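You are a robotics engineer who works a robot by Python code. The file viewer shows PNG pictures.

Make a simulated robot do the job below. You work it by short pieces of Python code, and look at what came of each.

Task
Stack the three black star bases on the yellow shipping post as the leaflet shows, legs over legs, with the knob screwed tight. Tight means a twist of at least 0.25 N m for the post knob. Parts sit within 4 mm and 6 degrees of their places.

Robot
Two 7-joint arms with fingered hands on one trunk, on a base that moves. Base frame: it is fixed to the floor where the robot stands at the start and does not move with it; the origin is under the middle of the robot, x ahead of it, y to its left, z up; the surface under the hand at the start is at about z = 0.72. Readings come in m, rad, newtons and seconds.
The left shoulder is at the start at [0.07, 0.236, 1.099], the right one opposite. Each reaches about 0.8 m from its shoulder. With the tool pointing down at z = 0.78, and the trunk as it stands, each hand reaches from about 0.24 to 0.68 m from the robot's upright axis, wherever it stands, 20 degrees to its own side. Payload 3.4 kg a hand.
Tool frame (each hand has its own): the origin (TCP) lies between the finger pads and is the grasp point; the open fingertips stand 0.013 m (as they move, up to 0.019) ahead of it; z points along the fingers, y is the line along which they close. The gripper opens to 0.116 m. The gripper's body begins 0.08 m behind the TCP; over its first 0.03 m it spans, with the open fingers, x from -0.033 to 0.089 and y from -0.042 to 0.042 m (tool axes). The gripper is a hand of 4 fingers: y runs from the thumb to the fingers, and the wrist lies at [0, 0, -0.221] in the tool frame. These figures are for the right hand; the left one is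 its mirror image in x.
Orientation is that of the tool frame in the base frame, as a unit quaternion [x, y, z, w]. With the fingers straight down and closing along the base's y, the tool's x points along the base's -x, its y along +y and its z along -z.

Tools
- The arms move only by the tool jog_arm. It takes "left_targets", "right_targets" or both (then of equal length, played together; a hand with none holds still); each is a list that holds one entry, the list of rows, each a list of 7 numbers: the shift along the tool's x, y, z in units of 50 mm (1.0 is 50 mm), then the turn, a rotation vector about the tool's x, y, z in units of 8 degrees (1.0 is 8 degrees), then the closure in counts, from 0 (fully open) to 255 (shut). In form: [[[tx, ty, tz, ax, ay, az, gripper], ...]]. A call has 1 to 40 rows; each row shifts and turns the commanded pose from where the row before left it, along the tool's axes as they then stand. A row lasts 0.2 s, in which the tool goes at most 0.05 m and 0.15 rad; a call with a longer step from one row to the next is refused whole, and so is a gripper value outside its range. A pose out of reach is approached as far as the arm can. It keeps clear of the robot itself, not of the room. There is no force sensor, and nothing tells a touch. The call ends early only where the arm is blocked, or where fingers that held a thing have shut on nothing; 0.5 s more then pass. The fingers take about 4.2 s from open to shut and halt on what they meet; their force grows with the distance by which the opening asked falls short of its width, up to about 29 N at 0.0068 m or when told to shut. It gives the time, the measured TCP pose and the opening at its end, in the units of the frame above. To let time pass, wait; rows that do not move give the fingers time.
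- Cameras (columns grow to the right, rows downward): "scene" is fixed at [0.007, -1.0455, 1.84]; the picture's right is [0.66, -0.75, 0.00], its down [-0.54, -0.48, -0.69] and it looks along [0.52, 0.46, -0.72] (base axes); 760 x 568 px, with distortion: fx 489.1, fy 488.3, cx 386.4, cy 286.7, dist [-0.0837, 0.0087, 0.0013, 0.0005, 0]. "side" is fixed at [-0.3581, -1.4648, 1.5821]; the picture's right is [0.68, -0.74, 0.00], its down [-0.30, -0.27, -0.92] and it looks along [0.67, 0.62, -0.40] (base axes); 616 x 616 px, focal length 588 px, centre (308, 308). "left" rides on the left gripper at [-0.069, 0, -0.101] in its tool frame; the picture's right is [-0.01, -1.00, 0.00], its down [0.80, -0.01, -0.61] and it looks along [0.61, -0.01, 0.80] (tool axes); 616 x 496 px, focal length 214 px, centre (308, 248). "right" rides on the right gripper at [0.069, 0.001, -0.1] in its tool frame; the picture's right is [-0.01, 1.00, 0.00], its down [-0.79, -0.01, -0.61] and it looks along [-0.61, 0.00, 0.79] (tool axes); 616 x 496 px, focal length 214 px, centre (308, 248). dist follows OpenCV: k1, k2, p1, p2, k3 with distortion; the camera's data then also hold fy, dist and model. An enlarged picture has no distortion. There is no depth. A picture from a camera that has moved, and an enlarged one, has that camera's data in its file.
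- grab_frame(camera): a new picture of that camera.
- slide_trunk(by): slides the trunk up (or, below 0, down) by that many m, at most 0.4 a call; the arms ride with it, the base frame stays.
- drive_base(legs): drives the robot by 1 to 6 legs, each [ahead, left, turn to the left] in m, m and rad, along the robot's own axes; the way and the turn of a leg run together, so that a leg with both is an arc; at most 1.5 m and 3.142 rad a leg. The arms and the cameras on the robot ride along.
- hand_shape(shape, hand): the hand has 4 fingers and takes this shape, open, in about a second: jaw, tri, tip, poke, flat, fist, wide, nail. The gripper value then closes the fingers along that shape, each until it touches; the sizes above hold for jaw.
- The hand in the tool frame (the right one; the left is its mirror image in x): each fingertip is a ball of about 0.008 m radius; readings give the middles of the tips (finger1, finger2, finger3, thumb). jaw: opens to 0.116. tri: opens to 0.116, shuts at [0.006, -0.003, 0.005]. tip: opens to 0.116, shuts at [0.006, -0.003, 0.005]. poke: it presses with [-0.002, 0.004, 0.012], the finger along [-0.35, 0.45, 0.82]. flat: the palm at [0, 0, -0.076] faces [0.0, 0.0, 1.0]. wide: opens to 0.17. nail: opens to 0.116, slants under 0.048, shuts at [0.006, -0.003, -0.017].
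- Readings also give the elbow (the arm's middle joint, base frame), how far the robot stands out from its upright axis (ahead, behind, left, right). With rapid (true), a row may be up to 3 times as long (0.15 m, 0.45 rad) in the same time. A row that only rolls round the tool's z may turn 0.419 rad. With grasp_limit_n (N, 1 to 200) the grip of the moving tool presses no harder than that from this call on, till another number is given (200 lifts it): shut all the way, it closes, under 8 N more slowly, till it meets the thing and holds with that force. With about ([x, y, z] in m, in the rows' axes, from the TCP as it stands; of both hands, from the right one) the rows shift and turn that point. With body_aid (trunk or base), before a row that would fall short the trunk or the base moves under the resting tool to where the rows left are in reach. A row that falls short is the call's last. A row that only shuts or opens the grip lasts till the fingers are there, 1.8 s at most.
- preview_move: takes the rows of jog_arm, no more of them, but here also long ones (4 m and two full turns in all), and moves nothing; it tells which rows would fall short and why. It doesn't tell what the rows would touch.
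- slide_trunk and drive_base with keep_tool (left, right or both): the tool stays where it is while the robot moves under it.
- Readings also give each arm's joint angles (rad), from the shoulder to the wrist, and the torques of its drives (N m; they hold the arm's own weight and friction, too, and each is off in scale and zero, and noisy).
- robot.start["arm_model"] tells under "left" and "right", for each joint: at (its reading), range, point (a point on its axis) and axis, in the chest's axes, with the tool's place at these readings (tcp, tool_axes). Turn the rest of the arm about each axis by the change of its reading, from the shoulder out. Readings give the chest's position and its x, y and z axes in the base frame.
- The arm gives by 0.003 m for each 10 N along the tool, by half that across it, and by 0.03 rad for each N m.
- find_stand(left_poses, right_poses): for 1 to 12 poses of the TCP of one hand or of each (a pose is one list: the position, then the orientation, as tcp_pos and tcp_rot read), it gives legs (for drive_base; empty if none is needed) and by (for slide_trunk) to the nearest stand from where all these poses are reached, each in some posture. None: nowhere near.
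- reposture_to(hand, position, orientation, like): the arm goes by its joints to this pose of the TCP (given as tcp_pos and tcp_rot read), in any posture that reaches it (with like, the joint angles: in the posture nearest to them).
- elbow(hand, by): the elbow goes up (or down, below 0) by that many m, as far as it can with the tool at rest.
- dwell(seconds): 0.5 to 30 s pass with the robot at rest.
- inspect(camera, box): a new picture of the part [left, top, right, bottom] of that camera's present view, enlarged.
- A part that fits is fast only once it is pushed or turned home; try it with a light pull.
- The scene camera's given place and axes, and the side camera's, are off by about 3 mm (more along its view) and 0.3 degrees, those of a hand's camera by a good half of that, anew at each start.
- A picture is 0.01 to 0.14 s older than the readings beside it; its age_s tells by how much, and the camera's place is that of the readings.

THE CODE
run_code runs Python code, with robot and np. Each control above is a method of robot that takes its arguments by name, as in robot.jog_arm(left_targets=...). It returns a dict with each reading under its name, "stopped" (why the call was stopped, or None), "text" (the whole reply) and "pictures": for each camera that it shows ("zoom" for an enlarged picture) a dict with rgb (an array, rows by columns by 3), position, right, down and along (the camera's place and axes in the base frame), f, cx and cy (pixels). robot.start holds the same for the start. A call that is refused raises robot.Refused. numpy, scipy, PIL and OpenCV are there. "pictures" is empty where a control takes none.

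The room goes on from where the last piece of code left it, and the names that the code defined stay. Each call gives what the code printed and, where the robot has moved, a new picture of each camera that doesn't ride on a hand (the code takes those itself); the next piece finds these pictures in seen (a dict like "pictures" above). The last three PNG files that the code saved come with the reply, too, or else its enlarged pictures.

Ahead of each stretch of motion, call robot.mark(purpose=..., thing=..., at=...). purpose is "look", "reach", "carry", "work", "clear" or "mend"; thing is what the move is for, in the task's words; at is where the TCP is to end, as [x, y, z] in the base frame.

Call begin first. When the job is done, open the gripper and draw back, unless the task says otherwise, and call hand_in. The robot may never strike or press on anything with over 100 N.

Request:
begin()

```text
The code runs in /workdir/runs/start0.
t: 0.0
left_tcp_pos: [0.405, 0.0735, 1.1804]
left_tcp_rot: [0.0, 1.0, 0.001, -0.002]
left_finger_gap: 0.116
left_shape: jaw
left_fingertips: [[-0.0193, 0.0662, 0.0047], [0.0193, 0.0662, 0.0055], [0.0194, -0.0667, 0.0053], [-0.0186, -0.0659, 0.0049]]
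left_joint angles: [2.208, 0.391, -1.428, 1.405, -1.005, 2.011, -0.382]
left_joint torques: [9.64, -0.16, 3.42, -2.53, 0.05, -0.01, 0.05]
left_elbow: [0.2778, 0.3132, 1.2595]
right_tcp_pos: [0.3579, -0.3095, 1.1108]
right_tcp_rot: [0.001, 1.0, 0.0, -0.002]
right_finger_gap: 0.1159
right_shape: jaw
right_fingertips: [[0.019, 0.0653, 0.0053], [-0.0195, 0.0657, 0.0053], [-0.0193, -0.0667, 0.0045], [0.0195, -0.0661, 0.0056]]
right_joint angles: [0.098, 2.323, 0.312, 1.927, -0.724, 1.628, 2.04]
right_joint torques: [5.51, 4.81, 4.52, -2.49, -0.11, -0.07, -0.02]
right_elbow: [0.0783, -0.4275, 1.2952]
trunk travel left (down, up): [-0.606, 0.334]
robot x, y, heading: [0.0019, -0.002, -0.002]
stands out: [0.5, 0.263, 0.381, 0.508]
chest position: [0.0026, -0.0011, 1.1002]
chest axes: [[1.0, 0.0, -0.0021], [0.0, 1.0, 0.0008], [0.0021, -0.0008, 1.0]]
at 0 s; pictures: scene, side
```

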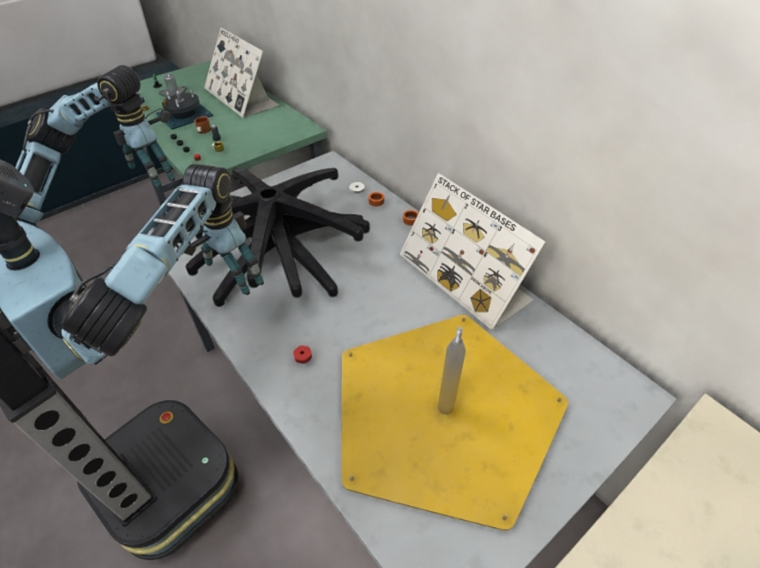

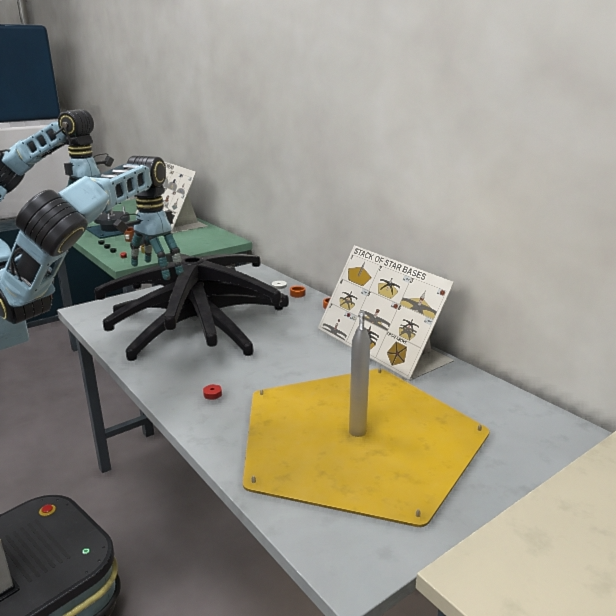

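```python
from PIL import Image
def save(p,name):
    Image.fromarray(p['rgb']).save(name)
r=robot.inspect(camera='scene',box=[395,165,555,335]); save(r['pictures']['zoom'],'a.png')
print(r['text']); print({k:(v if k!='rgb' else v.shape) for k,v in r['pictures']['zoom'].items()})
r=robot.inspect(camera='side',box=[315,240,460,385]); save(r['pictures']['zoom'],'b.png')
r=robot.inspect(camera='scene',box=[175,140,435,330]); save(r['pictures']['zoom'],'c.png')
print(robot.start.keys()); print(robot.start['arm_model'])
```

```text
3.29 times; it has an f, cx and cy of its own
{'position': array([ 0.007 , -1.0455,  1.84  ]), 'right': array([ 0.659 , -0.7521,  0.    ]), 'down': array([-0.5436, -0.4763, -0.6911]), 'along': array([ 0.5198,  0.4554, -0.7228]), 'f': 1609.0, 'cx': 84.1, 'cy': 407.8, 'age_s': 0.092, 'rgb': (568, 760, 3)}
dict_keys(['stopped', 'text', 't', 'left_tcp_pos', 'left_tcp_rot', 'left_finger_gap', 'left_shape', 'left_fingertips', 'left_joint angles', 'left_joint torques', 'left_elbow', 'right_tcp_pos', 'right_tcp_rot', 'right_finger_gap', 'right_shape', 'right_fingertips', 'right_joint angles', 'right_joint torques', 'right_elbow', 'trunk travel left (down, up)', 'robot x, y, heading', 'stands out', 'chest position', 'chest axes', 'pictures', 'arm_model'])
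{'left': {'at': [2.20802, 0.39095, -1.4275, 1.40447, -1.00461, 2.00992, -0.38293], 'range': [[-1.15192, 2.96706], [-0.40143, 2.56563], [-2.56563, 2.56563], [0.03491, 2.51327], [-2.86234, 2.86234], [-2.00713, 2.00713], [-3.00197, 3.00197]], 'point': [[0.0677, 0.1701, 0.0001], [0.0677, 0.237, 0.0], [0.1286, 0.2683, 0.0453], [0.2769, 0.3151, 0.1606], [0.3296, 0.2487, 0.216], [0.3992, 0.0756, 0.3042], [0.3993, 0.0755, 0.2492]], 'axis': [[0.0, -1.0, 0.0008], [-0.5967, 0.0006, 0.8025], [-0.742, -0.3814, -0.5513], [0.6342, -0.1327, -0.7617], [-0.3372, 0.839, -0.427], [0.9274, 0.3741, 0.0027], [-0.0033, 0.0009, 1.0]], 'slides': [False, False, False, False, False, False, False], 'tcp': [0.3999, 0.0754, 0.0827], 'tool_axes': [[-1.0, -0.0006, -0.0033], [-0.0006, 1.0, -0.0009], [0.0033, -0.0009, -1.0]]}, 'right': {'at': [0.09704, 2.32286, 0.31276, 1.92754, -0.72414, 1.62804, 2.03994], 'range': [[-1.15192, 2.96706], [-0.40143, 2.56563], [-2.56563, 2.56563], [0.03491, 2.51327], [-2.86234, 2.86234], [-2.00713, 2.00713], [-3.00197, 3.00197]], 'point': [[0.0677, -0.1683, 0.0004], [0.0677, -0.2352, 0.0004], [0.0622, -0.2951, 0.0562], [0.0757, -0.4287, 0.1956], [0.1696, -0.4023, 0.2229], [0.3533, -0.309, 0.2352], [0.3534, -0.309, 0.1802]], 'axis': [[0.0, -1.0, 0.0008], [-0.9951, -0.0001, -0.0989], [-0.0676, -0.7297, 0.6804], [-0.3749, 0.6506, 0.6605], [0.89, 0.452, 0.0598], [-0.4528, 0.8916, -0.0011], [0.0029, 0.0002, -1.0]], 'slides': [False, False, False, False, False, False, False], 'tcp': [0.3539, -0.309, 0.0138], 'tool_axes': [[-1.0, -0.0007, -0.0029], [-0.0007, 1.0, 0.0002], [0.0029, 0.0002, -1.0]]}}
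at 0 s; pictures: a.png, b.png, c.png
```

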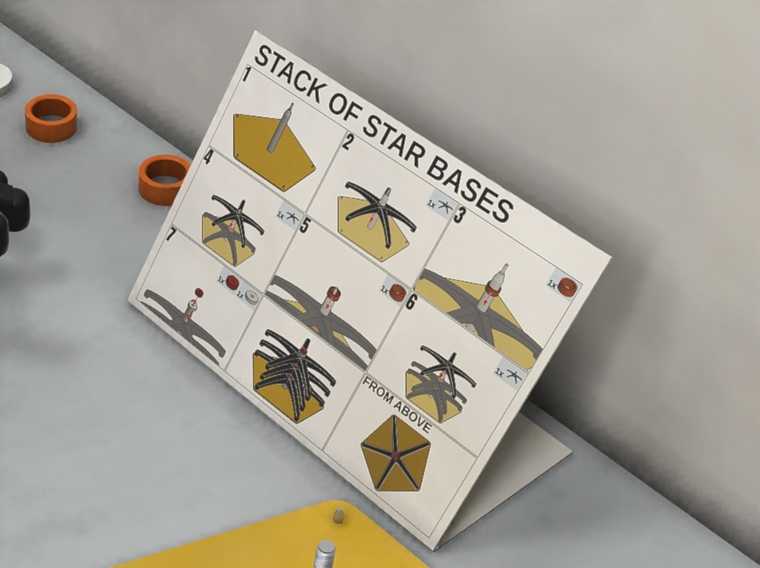

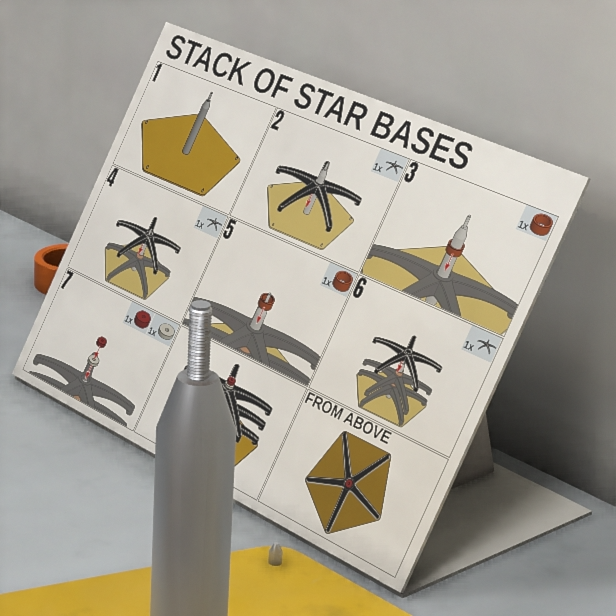

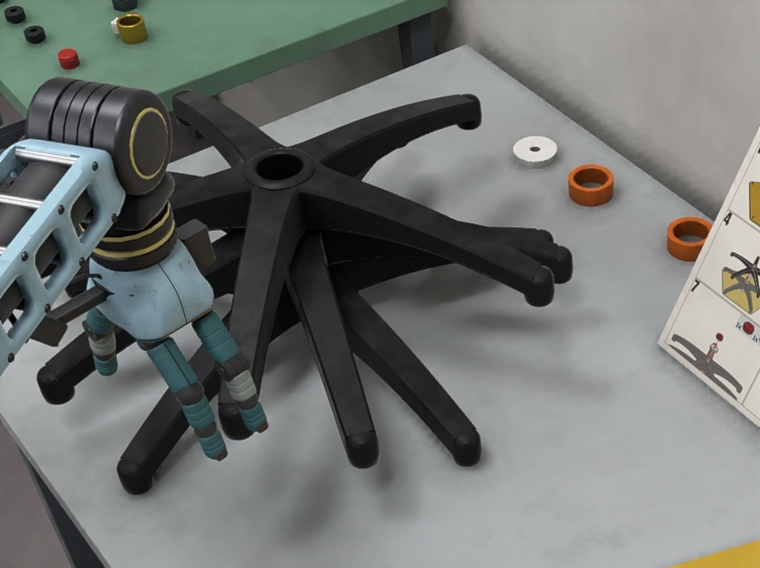

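```python
r=robot.inspect(camera='scene',box=[400,230,510,320]); save(r['pictures']['zoom'],'a.png')
r=robot.inspect(camera='side',box=[365,275,455,375]); save(r['pictures']['zoom'],'b.png')
r=robot.inspect(camera='side',box=[315,255,405,350]); save(r['pictures']['zoom'],'c.png')
```

```text
at 0 s; pictures: a.png, b.png, c.png
```

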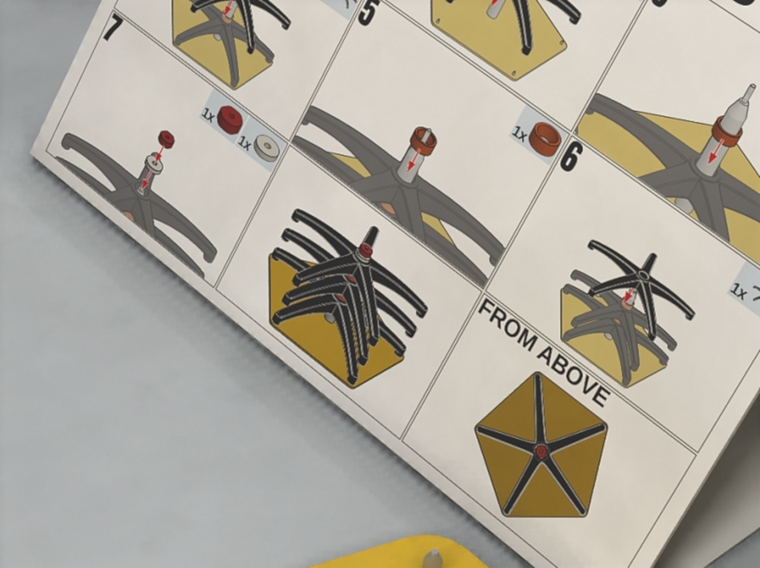

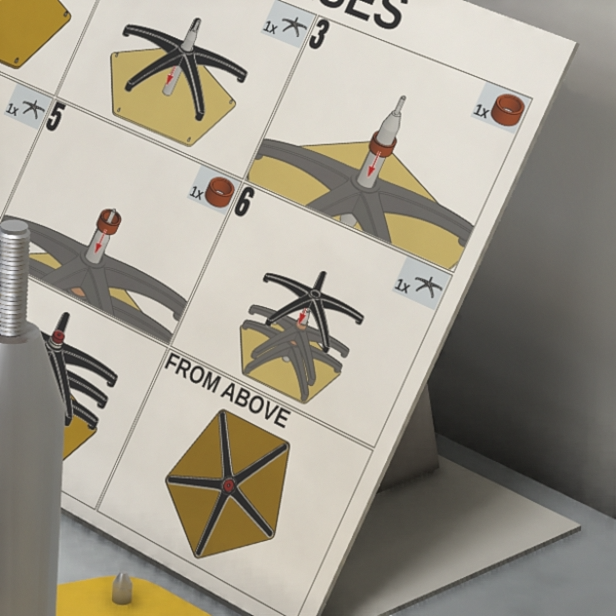

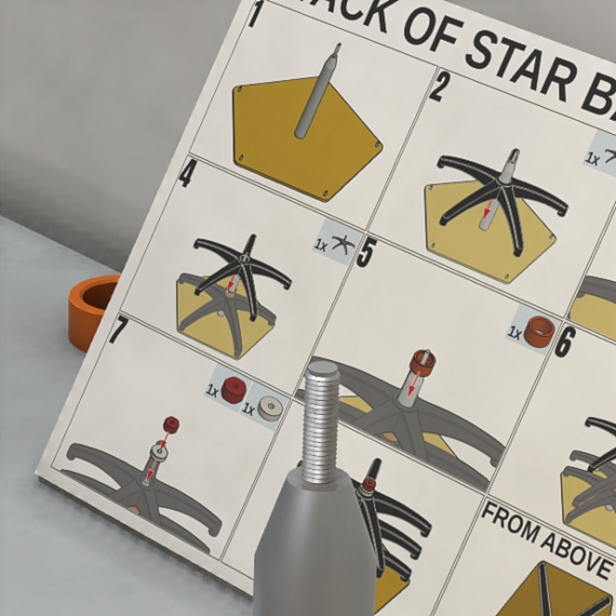

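```python
r=robot.inspect(camera='side',box=[85,190,315,420]); save(r['pictures']['zoom'],'a.png')
r=robot.grab_frame(camera='left'); L0=r['pictures']['left']; save(L0,'b.png')
r=robot.grab_frame(camera='right'); R0=r['pictures']['right']; save(R0,'c.png')
print({k:(v if k!='rgb' else v.shape) for k,v in L0.items()})
print({k:(v if k!='rgb' else v.shape) for k,v in R0.items()})
print({k:(v if k!='rgb' else v.shape) for k,v in robot.start['pictures']['scene'].items()})
```

```text
{'position': array([0.4739, 0.0746, 1.2804]), 'right': array([ 0.0102, -1.    ,  0.    ]), 'down': array([-0.7951, -0.0082,  0.6065]), 'along': array([-0.6064, -0.0063, -0.7951]), 'f': 214.0, 'cx': 308.0, 'cy': 248.0, 'age_s': 0.029, 'rgb': (496, 616, 3)}
{'position': array([ 0.2903, -0.3111,  1.2126]), 'right': array([0.0075, 1.    , 0.0014]), 'down': array([ 0.7956, -0.0068,  0.6058]), 'along': array([ 0.6058, -0.0034, -0.7957]), 'f': 214.0, 'cx': 308.0, 'cy': 248.0, 'age_s': 0.032, 'rgb': (496, 616, 3)}
{'position': array([ 0.007 , -1.0455,  1.84  ]), 'right': array([ 0.659 , -0.7521,  0.    ]), 'down': array([-0.5436, -0.4763, -0.6911]), 'along': array([ 0.5198,  0.4554, -0.7228]), 'f': 489.1, 'cx': 386.4, 'cy': 286.7, 'fy': 488.3, 'dist': array([-0.0837,  0.0087,  0.0013,  0.0005,  0.    ]), 'model': 'radial', 'age_s': 0.092, 'rgb': (568, 760, 3)}
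at 0 s; pictures: a.png, b.png, c.png
```

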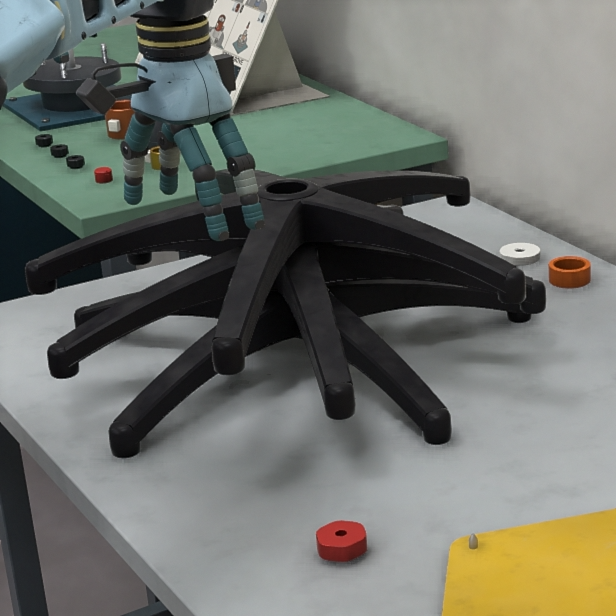

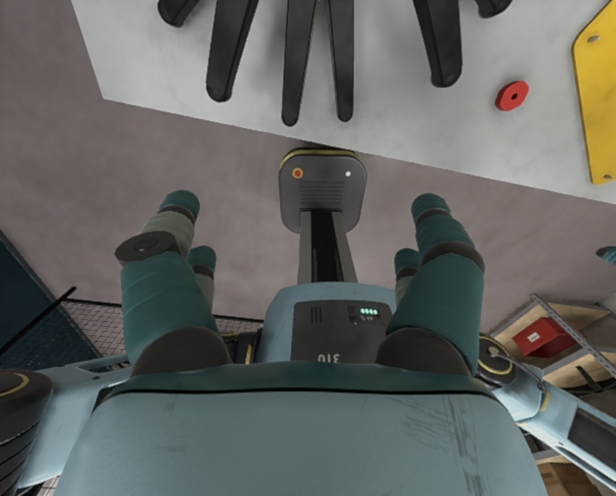

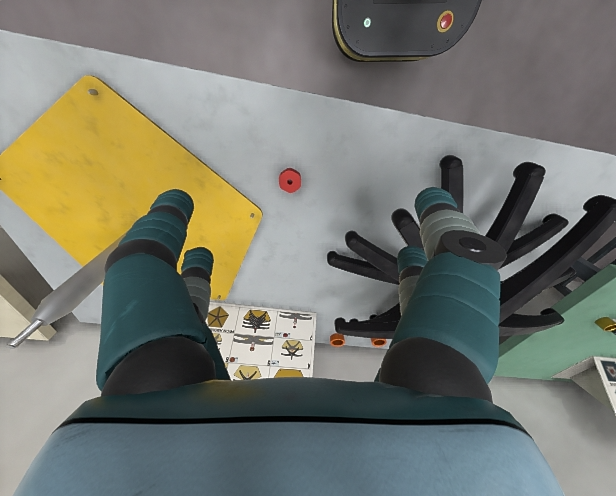

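```python
import cv2
from scipy.spatial.transform import Rotation as Rot
from scipy.optimize import least_squares
np.set_printoptions(precision=4,suppress=True,linewidth=160)
S0=robot.start['pictures']['scene']; D0=robot.start['pictures']['side']
def ray(p,uv):
    x=(uv[0]-p['cx'])/p['f']; y=(uv[1]-p['cy'])/p.get('fy',p['f'])
    if 'dist' in p:
        K=np.array([[p['f'],0,p['cx']],[0,p.get('fy',p['f']),p['cy']],[0,0,1]])
        x,y=cv2.undistortPoints(np.array([[uv]],float),K,np.array(p['dist']))[0,0]
    d=p['right']*x+p['down']*y+p['along']
    return np.array(p['position']),d/np.linalg.norm(d)
def proj(p,P):
    P=np.atleast_2d(np.array(P,float))-p['position']
    x=P@p['right']/(P@p['along']); y=P@p['down']/(P@p['along'])
    if 'dist' in p:
        k1,k2,p1,p2,k3=p['dist']; r2=x*x+y*y; s=1+k1*r2+k2*r2**2+k3*r2**3
        x,y=x*s+2*p1*x*y+p2*(r2+2*x*x), y*s+p1*(r2+2*y*y)+2*p2*x*y
    o=np.c_[p['cx']+p['f']*x,p['cy']+p.get('fy',p['f'])*y]
    return o[0] if len(o)==1 else o
def onz(p,uv,z):
    o,d=ray(p,uv); return o+d*(z-o[2])/d[2]
def tri(*obs):
    A=np.zeros((3,3));b=np.zeros(3);rs=[]
    for p,uv in obs:
        o,d=ray(p,uv);M=np.eye(3)-np.outer(d,d);A+=M;b+=M@o;rs.append((o,M))
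    X=np.linalg.solve(A,b)
    return X,np.array([np.linalg.norm(M@(X-o)) for o,M in rs])
BASEP={'scene':S0,'side':D0}
def zoomat(cam,P,half=50,ref=None):
    ref=ref or BASEP.get(cam) or robot.grab_frame(camera=cam)['pictures'][cam]
    u,v=proj(ref,P); H,W=ref['rgb'].shape[:2]
    hw=half*W/H
    u=min(max(u,hw),W-hw); v=min(max(v,half),H-half)
    return robot.inspect(camera=cam,box=[int(round(u-hw)),int(round(v-half)),int(round(u+hw)),int(round(v+half))])['pictures']['zoom']
for n,a,b in [('pin1',(350,354),(261,392)),('pin2',(352,479),(253,480)),('pin3',(504,518),(418,513)),('pin4',(559,401),(479,428)),('pin5',(463,320),(380,370)),('top',(459,329),(362,312)),('knob',(302,351),(212,389)),('hub',(268,192),(192,260)),('washer',(357,186),(279,283)),('sp1',(376,196),(297,289))]:
    print(n,*tri((S0,a),(D0,b)))
z1=zoomat('scene',[0.57,-0.65,0.87],55); save(z1,'a.png')
z2=zoomat('side',[0.57,-0.65,0.87],70); save(z2,'b.png')
```

```text
pin1 [ 0.5423 -0.4539  0.7446] [0.0076 0.0076]
pin2 [ 0.2923 -0.6988  0.744 ] [0.0055 0.0055]
pin3 [ 0.4465 -1.0091  0.7427] [0.007 0.007]
pin4 [ 0.7892 -0.96    0.7417] [0.0073 0.0073]
pin5 [ 0.8477 -0.6187  0.7458] [0.0097 0.0097]
top [ 0.5879 -0.7454  1.0509] [0.007 0.007]
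knob [ 0.4603 -0.3497  0.748 ] [0.0077 0.0077]
hub [0.713  0.0482 0.9563] [0.0097 0.0097]
washer [1.1337 0.079  0.7459] [0.0108 0.0108]
sp1 [ 1.1294 -0.0234  0.7495] [0.0101 0.0101]
at 0 s; pictures: a.png, b.png
```

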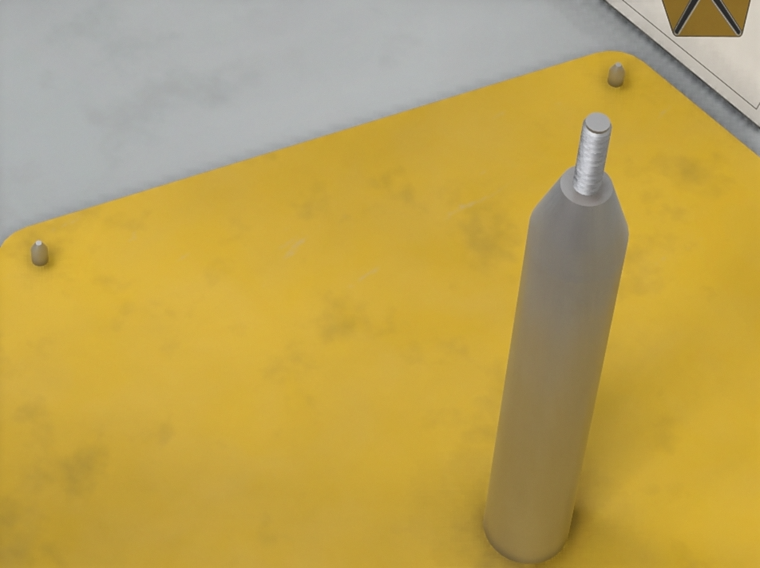

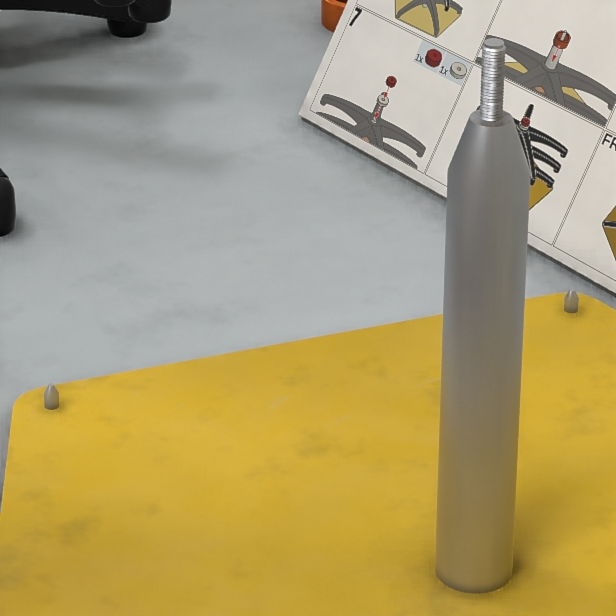

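```python
from PIL import ImageDraw
def crop(cam,P=None,uv=None,ref=None,n=200,mag=8):
    """virtual pinhole crop of n x n px, mag times the camera's resolution, centred on P or pixel uv"""
    ref=ref or BASEP.get(cam) or robot.grab_frame(camera=cam)['pictures'][cam]
    if uv is not None:
        o,d=ray(ref,uv); P=o+d
    H,W=ref['rgb'].shape[:2]
    half=max(H/12.0, n/mag/2*1.15)
    z=zoomat(cam,P,min(half,H/2),ref)
    u,v=proj(z,P); s=mag*ref['f']/z['f']
    M=np.array([[s,0,n/2-s*u],[0,s,n/2-s*v]])
    im=cv2.warpAffine(z['rgb'],M,(n,n),flags=cv2.INTER_CUBIC)
    q={k:z[k] for k in('position','right','down','along')}
    q.update(f=z['f']*s,cx=z['cx']*s+M[0,2],cy=z['cy']*s+M[1,2],rgb=im,cam=cam)
    return q
def montage(crops,name,cols=5,labels=None,gain=1.0,gamma=1.0,ticks=True):
    n=crops[0]['rgb'].shape[0]; rows=(len(crops)+cols-1)//cols
    im=Image.new('RGB',(cols*n,rows*n))
    for i,c in enumerate(crops):
        t=Image.fromarray(np.clip(255*(c['rgb']/255.)**gamma*gain,0,255).astype(np.uint8)); d=ImageDraw.Draw(t)
        if ticks:
          for a in (-1,1):
            d.line([(n/2+a*n*0.35,n/2),(n/2+a*n*0.5,n/2)],fill=(0,255,255)); d.line([(n/2,n/2+a*n*.35),(n/2,n/2+a*n*.5)],fill=(0,255,255))
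        d.rectangle([0,0,n,n],outline=(255,255,255))
        d.text((3,3),labels[i] if labels else str(i),fill=(255,0,255))
        im.paste(t,((i%cols)*n,(i//cols)*n))
    im.save(name)
feat={'pin1':((350,352),(261,390),(251,214)),'pin2':((352,478),(253,477),(90,92)),'pin3':((504,516),(418,510),None),'pin4':((559,399),(479,425),None),'pin5':((463,318),(380,368),(218,297))}
C1=[crop('scene',uv=v[0]) for v in feat.values()]+[crop('side',uv=v[1]) for v in feat.values()]
C1+=[crop('right',uv=(251,214),ref=R0),crop('right',uv=(90,92),ref=R0),crop('left',uv=(596,38),ref=L0),crop('left',uv=(607,177),ref=L0),crop('right',uv=(218,297),ref=R0)]
montage(C1,'a.png')
f2={'top':((459,329),(362,312),(14,342)),'knob':((302,351),(212,389),(290,181)),'washer':((357,186),(279,283),None),'sp1':((376,196),(297,289),(379,343)),'hub':((268,192),(192,260),None)}
C2=[crop('scene',uv=v[0]) for v in f2.values()]+[crop('side',uv=v[1]) for v in f2.values()]
C2+=[crop('right',uv=(14,342),ref=R0),crop('right',uv=(290,181),ref=R0,mag=6),crop('left',uv=(514,96),ref=L0,mag=5),crop('right',uv=(379,343),ref=R0),crop('right',uv=(337,341),ref=R0)]
montage(C2,'b.png')
```

```text
at 0 s; pictures: a.png, b.png
```

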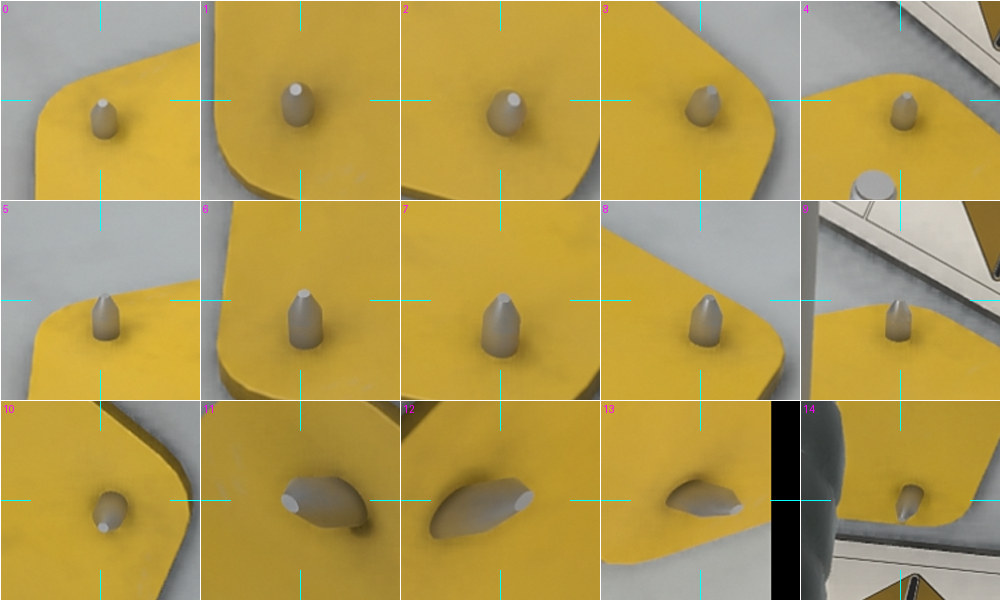

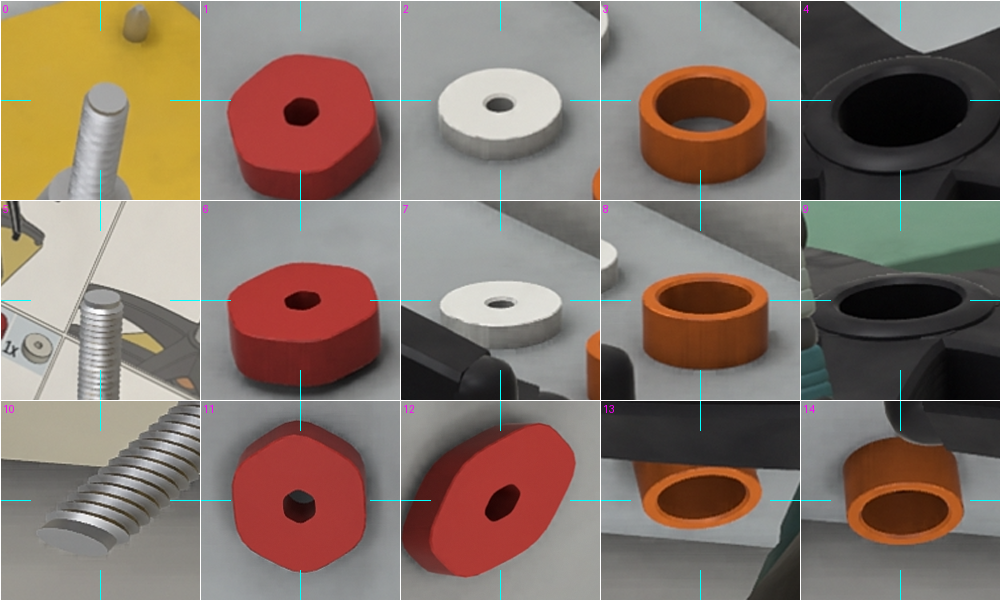

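```python
OBS=[]
def add(name,c,uv,sig=1.5):
    OBS.append((name,{k:v for k,v in c.items() if k!='rgb'},np.array(uv,float),sig))
nm=['pin1','pin2','pin3','pin4','pin5']*2+['pin1','pin2','pin1','pin2','pin5']
uvs=[(102.5,103.5),(96,89.5),(114,99.5),(111.5,90),(106.5,95),(105,95.5),(104,93),(105,97.5),(110,97),(99,100),(103,127.5),(90,103),(123.5,101),(135.5,110),(102.5,121)]
for n,c,uv in zip(nm,C1,uvs): add(n,c,uv)
nm=['top','knob','washer','sp1','hubA']*2+['top','knob','knob','sp1','sp2']
uvs=[(107,98),(101,112),(99.5,103),(103,99),(103,110),(103,98),(102,101),(101,103),(105.5,97),(102,101),(74,142),(99,106),(102.5,104),(101.5,97),(105,114)]
for n,c,uv in list(zip(nm,C2,uvs))[:-1]: add(n,c,uv)
CAMS=['scene','side','left','right']
COR={c:np.zeros(6) for c in CAMS}
def fix(c,cam=None,cor=None):
    cam=cam or c['cam']; e=COR[cam] if cor is None else cor
    A=np.c_[c['right'],c['down'],c['along']]
    B=A@Rot.from_rotvec(e[3:]).as_matrix()
    q=dict(c); q.update(position=c['position']+A@e[:3],right=B[:,0],down=B[:,1],along=B[:,2]); return q
PTS={}
def BA(extra=None):
    names=sorted({o[0] for o in OBS if sum(p[0]==o[0] for p in OBS)>1})
    X0=[tri(*[(o[1],o[2]) for o in OBS if o[0]==n])[0] for n in names]
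    views=sorted({(o[1]['cam'],)+tuple(np.round(o[1]['position'],4)) for o in OBS if o[1]['cam'] in('left','right')})
    nv=len(views)
    def res(x):
        cor={c:x[6*i:6*i+6] for i,c in enumerate(CAMS)}
        vc={v:x[24+6*i:30+6*i] for i,v in enumerate(views)}
        k=24+6*nv
        P={n:x[k+3*i:k+3+3*i] for i,n in enumerate(names)}
        r=[]
        for n,c,uv,s in OBS:
            if n not in P: continue
            e=cor[c['cam']].copy()
            if c['cam'] in('left','right'): e+=vc[(c['cam'],)+tuple(np.round(c['position'],4))]
            r+=list((proj(fix(c,cor=e),P[n])-uv)/s)
        for c in CAMS:
            kk=1 if c in('scene','side') else 0.6
            r+=list(cor[c]/(kk*np.array([.003,.003,.005,.0052,.0052,.0052])))
        for v in views: r+=list(vc[v]/np.array([.0005]*3+[.0015]*3))
        cx,cy,cz,R,a=x[-5:]
        for i in range(5):
            r+=list((P['pin%d'%(i+1)]-[cx+R*np.cos(a+i*2*np.pi/5),cy+R*np.sin(a+i*2*np.pi/5),cz])/0.0002)
        r+=list((P['top'][:2]-[cx,cy])/0.0002)
        if extra: r+=extra(P)
        return np.array(r)
    x0=np.r_[np.zeros(24+6*nv),np.ravel(X0),0.585,-0.748,0.745,0.3,1.7]
    s=least_squares(res,x0,x_scale=0.003)
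    cov=np.linalg.inv(s.jac.T@s.jac); sd=np.sqrt(np.diag(cov))
    for i,c in enumerate(CAMS): COR[c]=s.x[6*i:6*i+6]; print(c,COR[c])
    k=24+6*nv
    for i,n in enumerate(names): PTS[n]=s.x[k+3*i:k+3+3*i]; print(n,PTS[n],sd[k+3*i:k+3+3*i])
    print('pent',s.x[-5:],np.degrees(s.x[-1]),sd[-5:],'cost',2*s.cost,len(s.fun)-len(x0))
    return s
s=BA(); print(s.fun[:2*len(OBS)])
```

```text
scene [ 0.0008 -0.0014  0.0005  0.0009  0.0056  0.0005]
side [-0.0012  0.0013 -0.002  -0.0001 -0.0039 -0.0006]
left [ 0.0008 -0.0001 -0.0008  0.0009  0.002  -0.0007]
right [ 0.0007 -0.0002 -0.      0.0006  0.0014  0.0005]
hubA [0.7165 0.0517 0.9516] [0.0032 0.0036 0.0028]
knob [ 0.4607 -0.3503  0.7452] [0.0017 0.0015 0.0023]
pin1 [ 0.5484 -0.4501  0.7462] [0.0018 0.0016 0.0022]
pin2 [ 0.2973 -0.6943  0.7462] [0.0016 0.0016 0.0022]
pin3 [ 0.4521 -1.0086  0.7462] [0.0017 0.0022 0.0022]
pin4 [ 0.7987 -0.9585  0.7462] [0.0021 0.0024 0.0022]
pin5 [ 0.8582 -0.6133  0.7462] [0.0022 0.002  0.0023]
sp1 [ 1.1355 -0.0215  0.748 ] [0.004  0.0029 0.0029]
top [ 0.5909 -0.745   1.0504] [0.0017 0.0019 0.0018]
washer [1.143  0.0873 0.7384] [0.0051 0.0046 0.0038]
pent [ 0.5909 -0.745   0.7462  0.2979  1.7143] 98.22203150391844 [0.0017 0.0019 0.0022 0.0008 0.0018] cost 7.97825302354566 40
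[-0.2659 -0.492  -0.1856  0.0749  0.0115  0.0823  0.0598 -0.4259  0.2242 -0.2438 -0.2135  0.2493  0.2186  0.2272 -0.1116  0.0235 -0.235   0.3548  0.1758
 -0.3227  0.2687 -0.2928 -0.0908  0.1228  0.0743  0.1094  0.0091 -0.2375 -0.9281 -0.4009  0.1405  0.3002 -0.1603  0.1468  0.0367 -0.0042 -0.0092  0.5068
  0.2278 -0.0111 -0.0899 -0.3401  0.3276 -0.1159 -0.0373  0.0031  0.1734 -0.0659 -0.2427 -0.0129  0.1869  0.1289  0.1582 -0.0314  0.0082  0.082   0.3287
  0.3184]
at 0 s; pictures: none, as the robot has not moved
```

```python
def gsave(p,name,g=0.55):
    Image.fromarray((255*(p['rgb']/255.)**g).astype(np.uint8)).save(name)
def insp(cam,box):
    z=robot.inspect(camera=cam,box=box)['pictures']['zoom']; z=dict(z); z['cam']=cam; return z
def big(cam,P,n=1000,mag=5,ref=None):
    """mosaic of zooms into a single virtual pinhole image"""
    ref=ref or BASEP.get(cam) or robot.grab_frame(camera=cam)['pictures'][cam]
    H,W=ref['rgb'].shape[:2]
    q={k:ref[k] for k in('position','right','down','along')}; q.update(f=ref['f']*mag,cx=0,cy=0,cam=cam)
    u,v=proj(q,P); q['cx']=n/2-u; q['cy']=n/2-v
    acc=np.zeros((n,n,3));wt=np.zeros((n,n,1))
    half=min(H/mag/2,H/2); k=int(np.ceil(n/(H*0.85)))
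    for i in range(k):
        for j in range(k):
            o,d=ray(q,((i+.5)*n/k,(j+.5)*n/k)); z=zoomat(cam,o+d,half,ref)
            s=q['f']/z['f']; M=np.array([[s,0,q['cx']-s*z['cx']],[0,s,q['cy']-s*z['cy']]])
            h,w=z['rgb'].shape[:2]; m=np.outer(np.minimum(np.arange(h),np.arange(h)[::-1]),np.minimum(np.arange(w),np.arange(w)[::-1])).astype(np.float32)
            mm=cv2.warpAffine(m,M,(n,n))[...,None]
            acc+=mm*cv2.warpAffine(z['rgb'],M,(n,n),flags=cv2.INTER_CUBIC,borderMode=cv2.BORDER_REPLICATE); wt+=mm
    q['rgb']=(acc/np.maximum(wt,1e-6)).astype(np.uint8); return q
BS=fix(big('scene',[0.7165,0.0517,0.86],1100,5)); gsave(BS,'a.png')
BD=fix(big('side',[0.7165,0.0517,0.86],1100,5)); gsave(BD,'b.png')
BL=fix(big('left',[0.52,0.0517,0.86],1100,2.8,L0)); gsave(BL,'c.png')
```

```text
at 0 s; pictures: a.png, b.png, c.png
```

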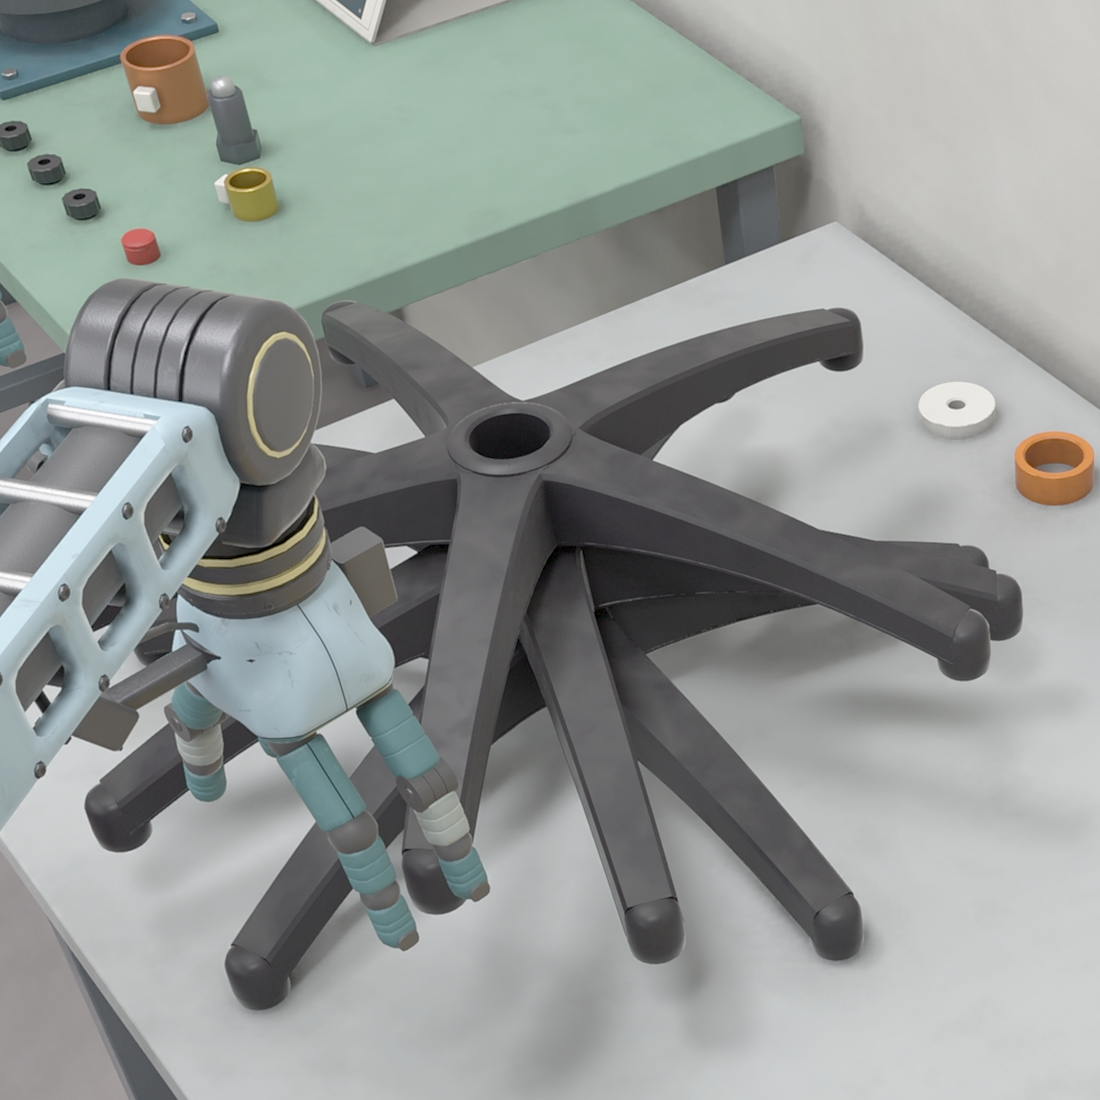

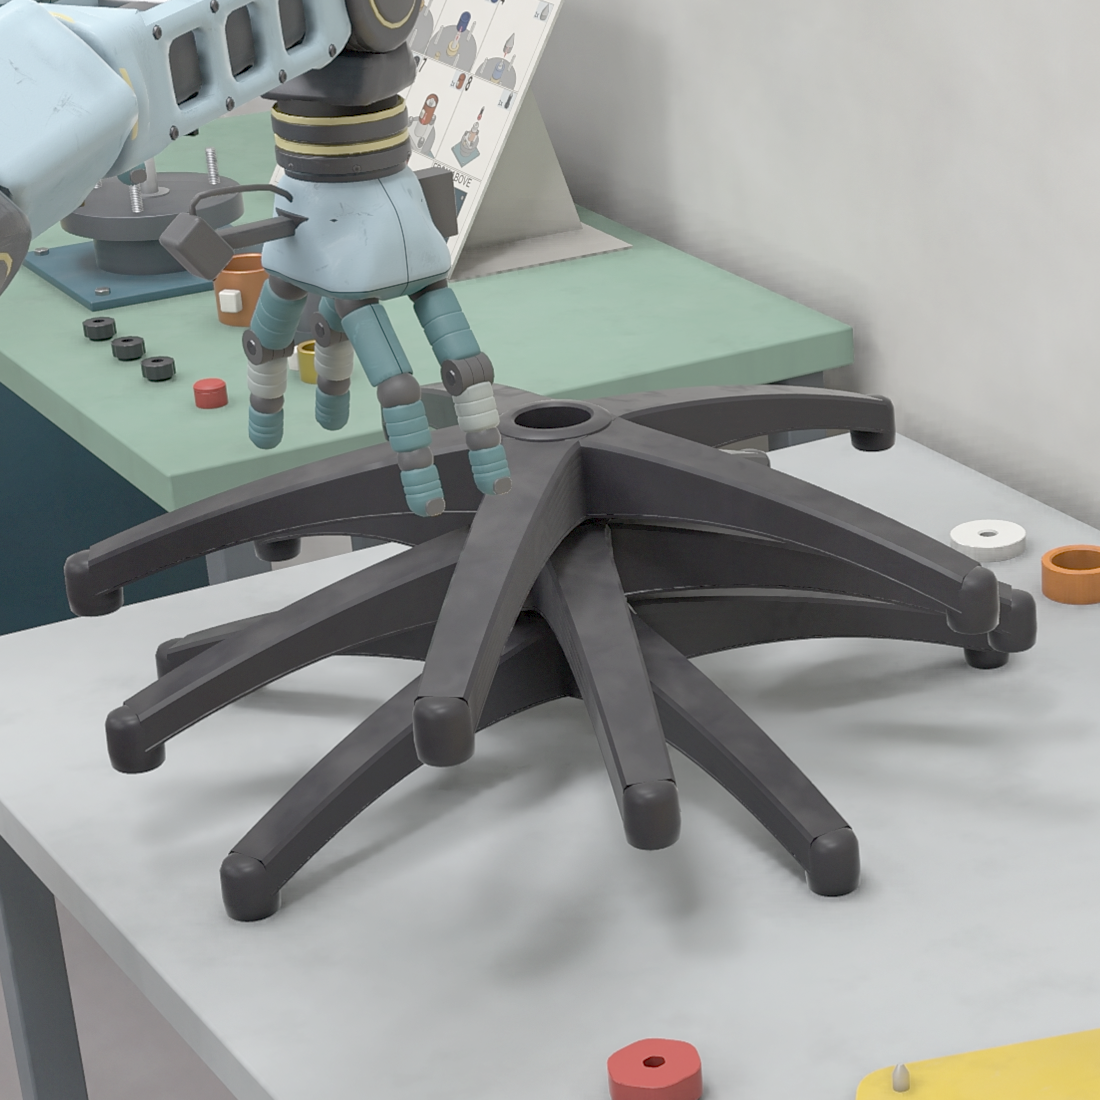

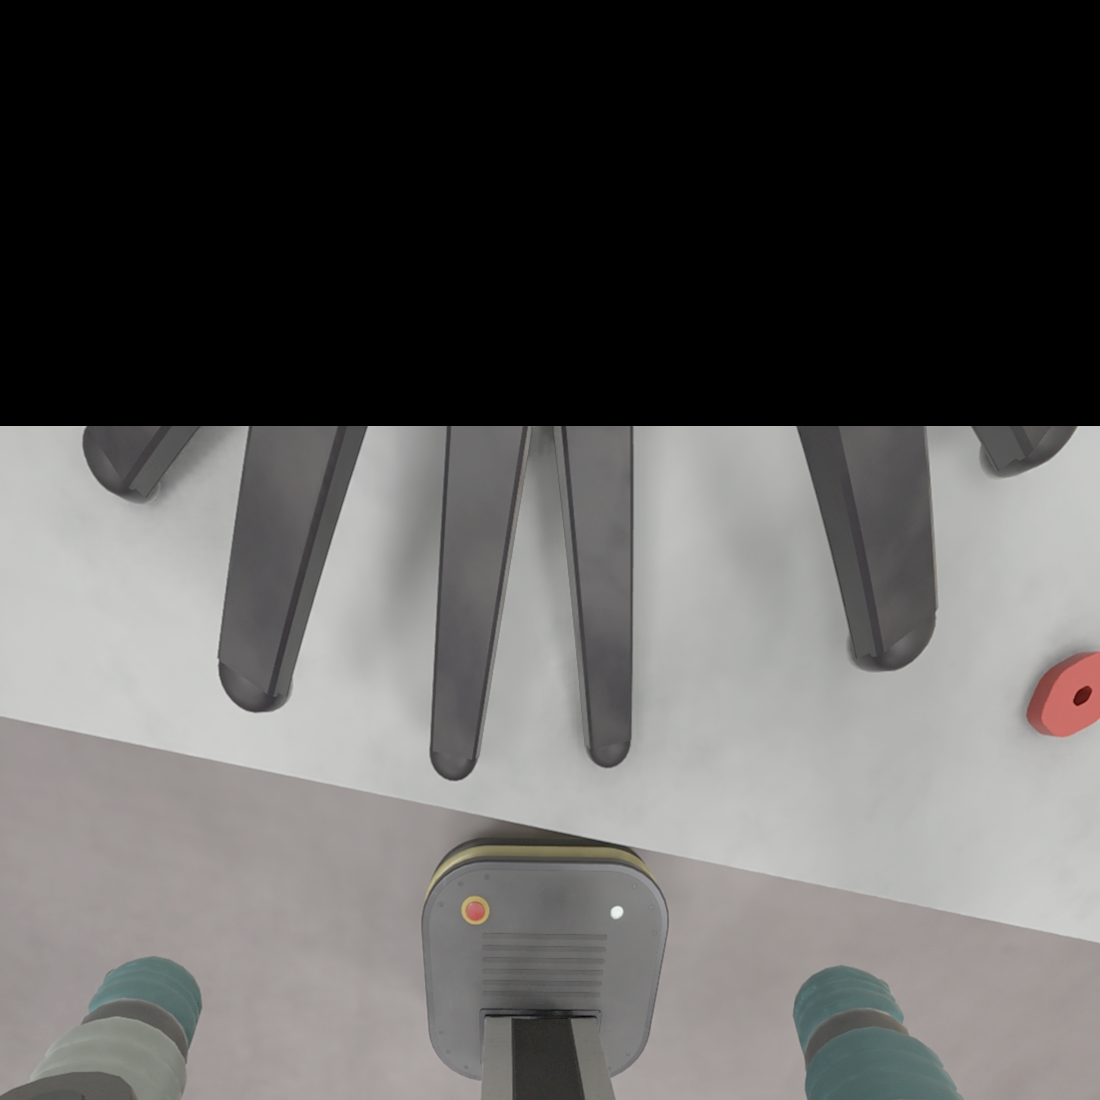

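```python
hub=PTS['hubA']
def pol(P,c=hub): 
    d=P[:2]-c[:2]; return np.array([np.hypot(*d),np.degrees(np.arctan2(d[1],d[0])),P[2]])
for n,a,b in [('A1',(964,644),(973,600)),('A2',(842,339),(873,423)),('A0',(432,880),(444,730)),('B0',(654,929),(651,815)),('B4',(118,816),(135,740)),('B1',(997,605),(1012,620)),('C0',(258,976),(250,886)),('C1',(835,925),(833,862)),
  ('crotch top',(543,476),(578,440)),('crotch top2',(545,483),(581,446)),('crotch bot',(556,543),(586,514)),('A1 endtop',(952,628),(963,578)),('A1 endtop2',(970,608),(980,565)),('B0 e1',(626,906),(627,784)),('B0 e2',(672,896),(671,779))]:
    P,e=tri((BS,a),(BD,b)); print(n,P,e,pol(P))
Sf=fix(S0,'scene');Df=fix(D0,'side');Lf=fix(L0,'left');Rf=fix(R0,'right')
for n,p,uv in [('tc',Lf,(103,98)),('te',Lf,(600,201)),('te',Rf,(2,31)),('te',Rf,(614,153)),('far',Sf,(332,151)),('far2',Sf,(676,399)),('side c',Df,(58,309)),('leaflet',Sf,(401,256)),('leaflet',Sf,(492,330)),('leaflet back',Sf,(535,299)),('green',Df,(113,273)),('green',Df,(252,241))]:
    print(n,onz(p,uv,0.724))
print('leaf top',tri((Sf,(439,173)),(Df,(354,245))),tri((Sf,(546,240)),(Df,(454,282))))
print('sp2',onz(fix(C2[14]),(105,114),0.748))
PD=fix(big('side',[0.591,-0.745,0.89],1000,6)); save(PD,'a.png')
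PS=fix(big('scene',[0.591,-0.745,0.89],800,6)); save(PS,'b.png')
SS=fix(big('scene',[1.13,-0.03,0.74],800,8)); save(SS,'c.png')
```

```text
A1 [ 0.8291 -0.2223  0.8654] [0.0002 0.0002] [  0.2962 -67.6548   0.8654]
A2 [1.0133 0.0707 0.8672] [0.001 0.001] [0.2974 3.6571 0.8672]
A0 [ 0.4852 -0.1414  0.8674] [0.0009 0.0009] [   0.3013 -140.1375    0.8674]
B0 [ 0.5761 -0.2096  0.8028] [0.0001 0.0001] [   0.2967 -118.2479    0.8028]
B4 [0.4253 0.1078 0.8017] [0.0002 0.0002] [  0.2965 169.0937   0.8017]
B1 [ 0.9252 -0.1591  0.8034] [0.0001 0.0001] [  0.2967 -45.2979   0.8034]
C0 [ 0.4251 -0.0101  0.7424] [0.0004 0.0004] [   0.2979 -168.0233    0.7424]
C1 [ 0.6863 -0.2413  0.7405] [0.0002 0.0002] [  0.2946 -95.8846   0.7405]
crotch top [0.7037 0.007  0.9499] [0.0012 0.0012] [   0.0465 -105.9116    0.9499]
crotch top2 [0.7026 0.0037 0.9469] [0.0007 0.0007] [   0.05   -106.1039    0.9469]
crotch bot [0.7039 0.0063 0.8993] [0.0005 0.0005] [   0.0471 -105.4463    0.8993]
A1 endtop [ 0.8214 -0.2211  0.8824] [0.0003 0.0003] [  0.2923 -68.9736   0.8824]
A1 endtop2 [ 0.84   -0.2181  0.8849] [0.0002 0.0002] [  0.2968 -65.4104   0.8849]
B0 e1 [ 0.5667 -0.2008  0.8235] [0.0003 0.0003] [   0.2936 -120.6845    0.8235]
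B0 e2 [ 0.5894 -0.2138  0.8228] [0.0002 0.0002] [   0.2943 -115.5692    0.8228]
tc [0.4474 0.5097 0.724 ]
te [ 0.2254 -0.7497  0.724 ]
te [ 0.2169 -0.8025  0.724 ]
te [0.4108 0.3487 0.724 ]
far [1.2818 0.3692 0.724 ]
far2 [ 1.0147 -1.2011  0.724 ]
side c [0.4485 0.5189 0.724 ]
leaflet [ 0.9593 -0.2899  0.724 ]
leaflet [ 0.8897 -0.6948  0.724 ]
leaflet back [ 1.0836 -0.7299  0.724 ]
green [0.78   0.7102 0.724 ]
green [1.4778 0.6165 0.724 ]
leaf top (array([ 1.1016, -0.315 ,  0.9926]), array([0.0015, 0.0015])) (array([ 1.0444, -0.7189,  0.985 ]), array([0.0011, 0.0011]))
sp2 [ 1.1338 -0.1931  0.748 ]
at 0 s; pictures: a.png, b.png, c.png
```

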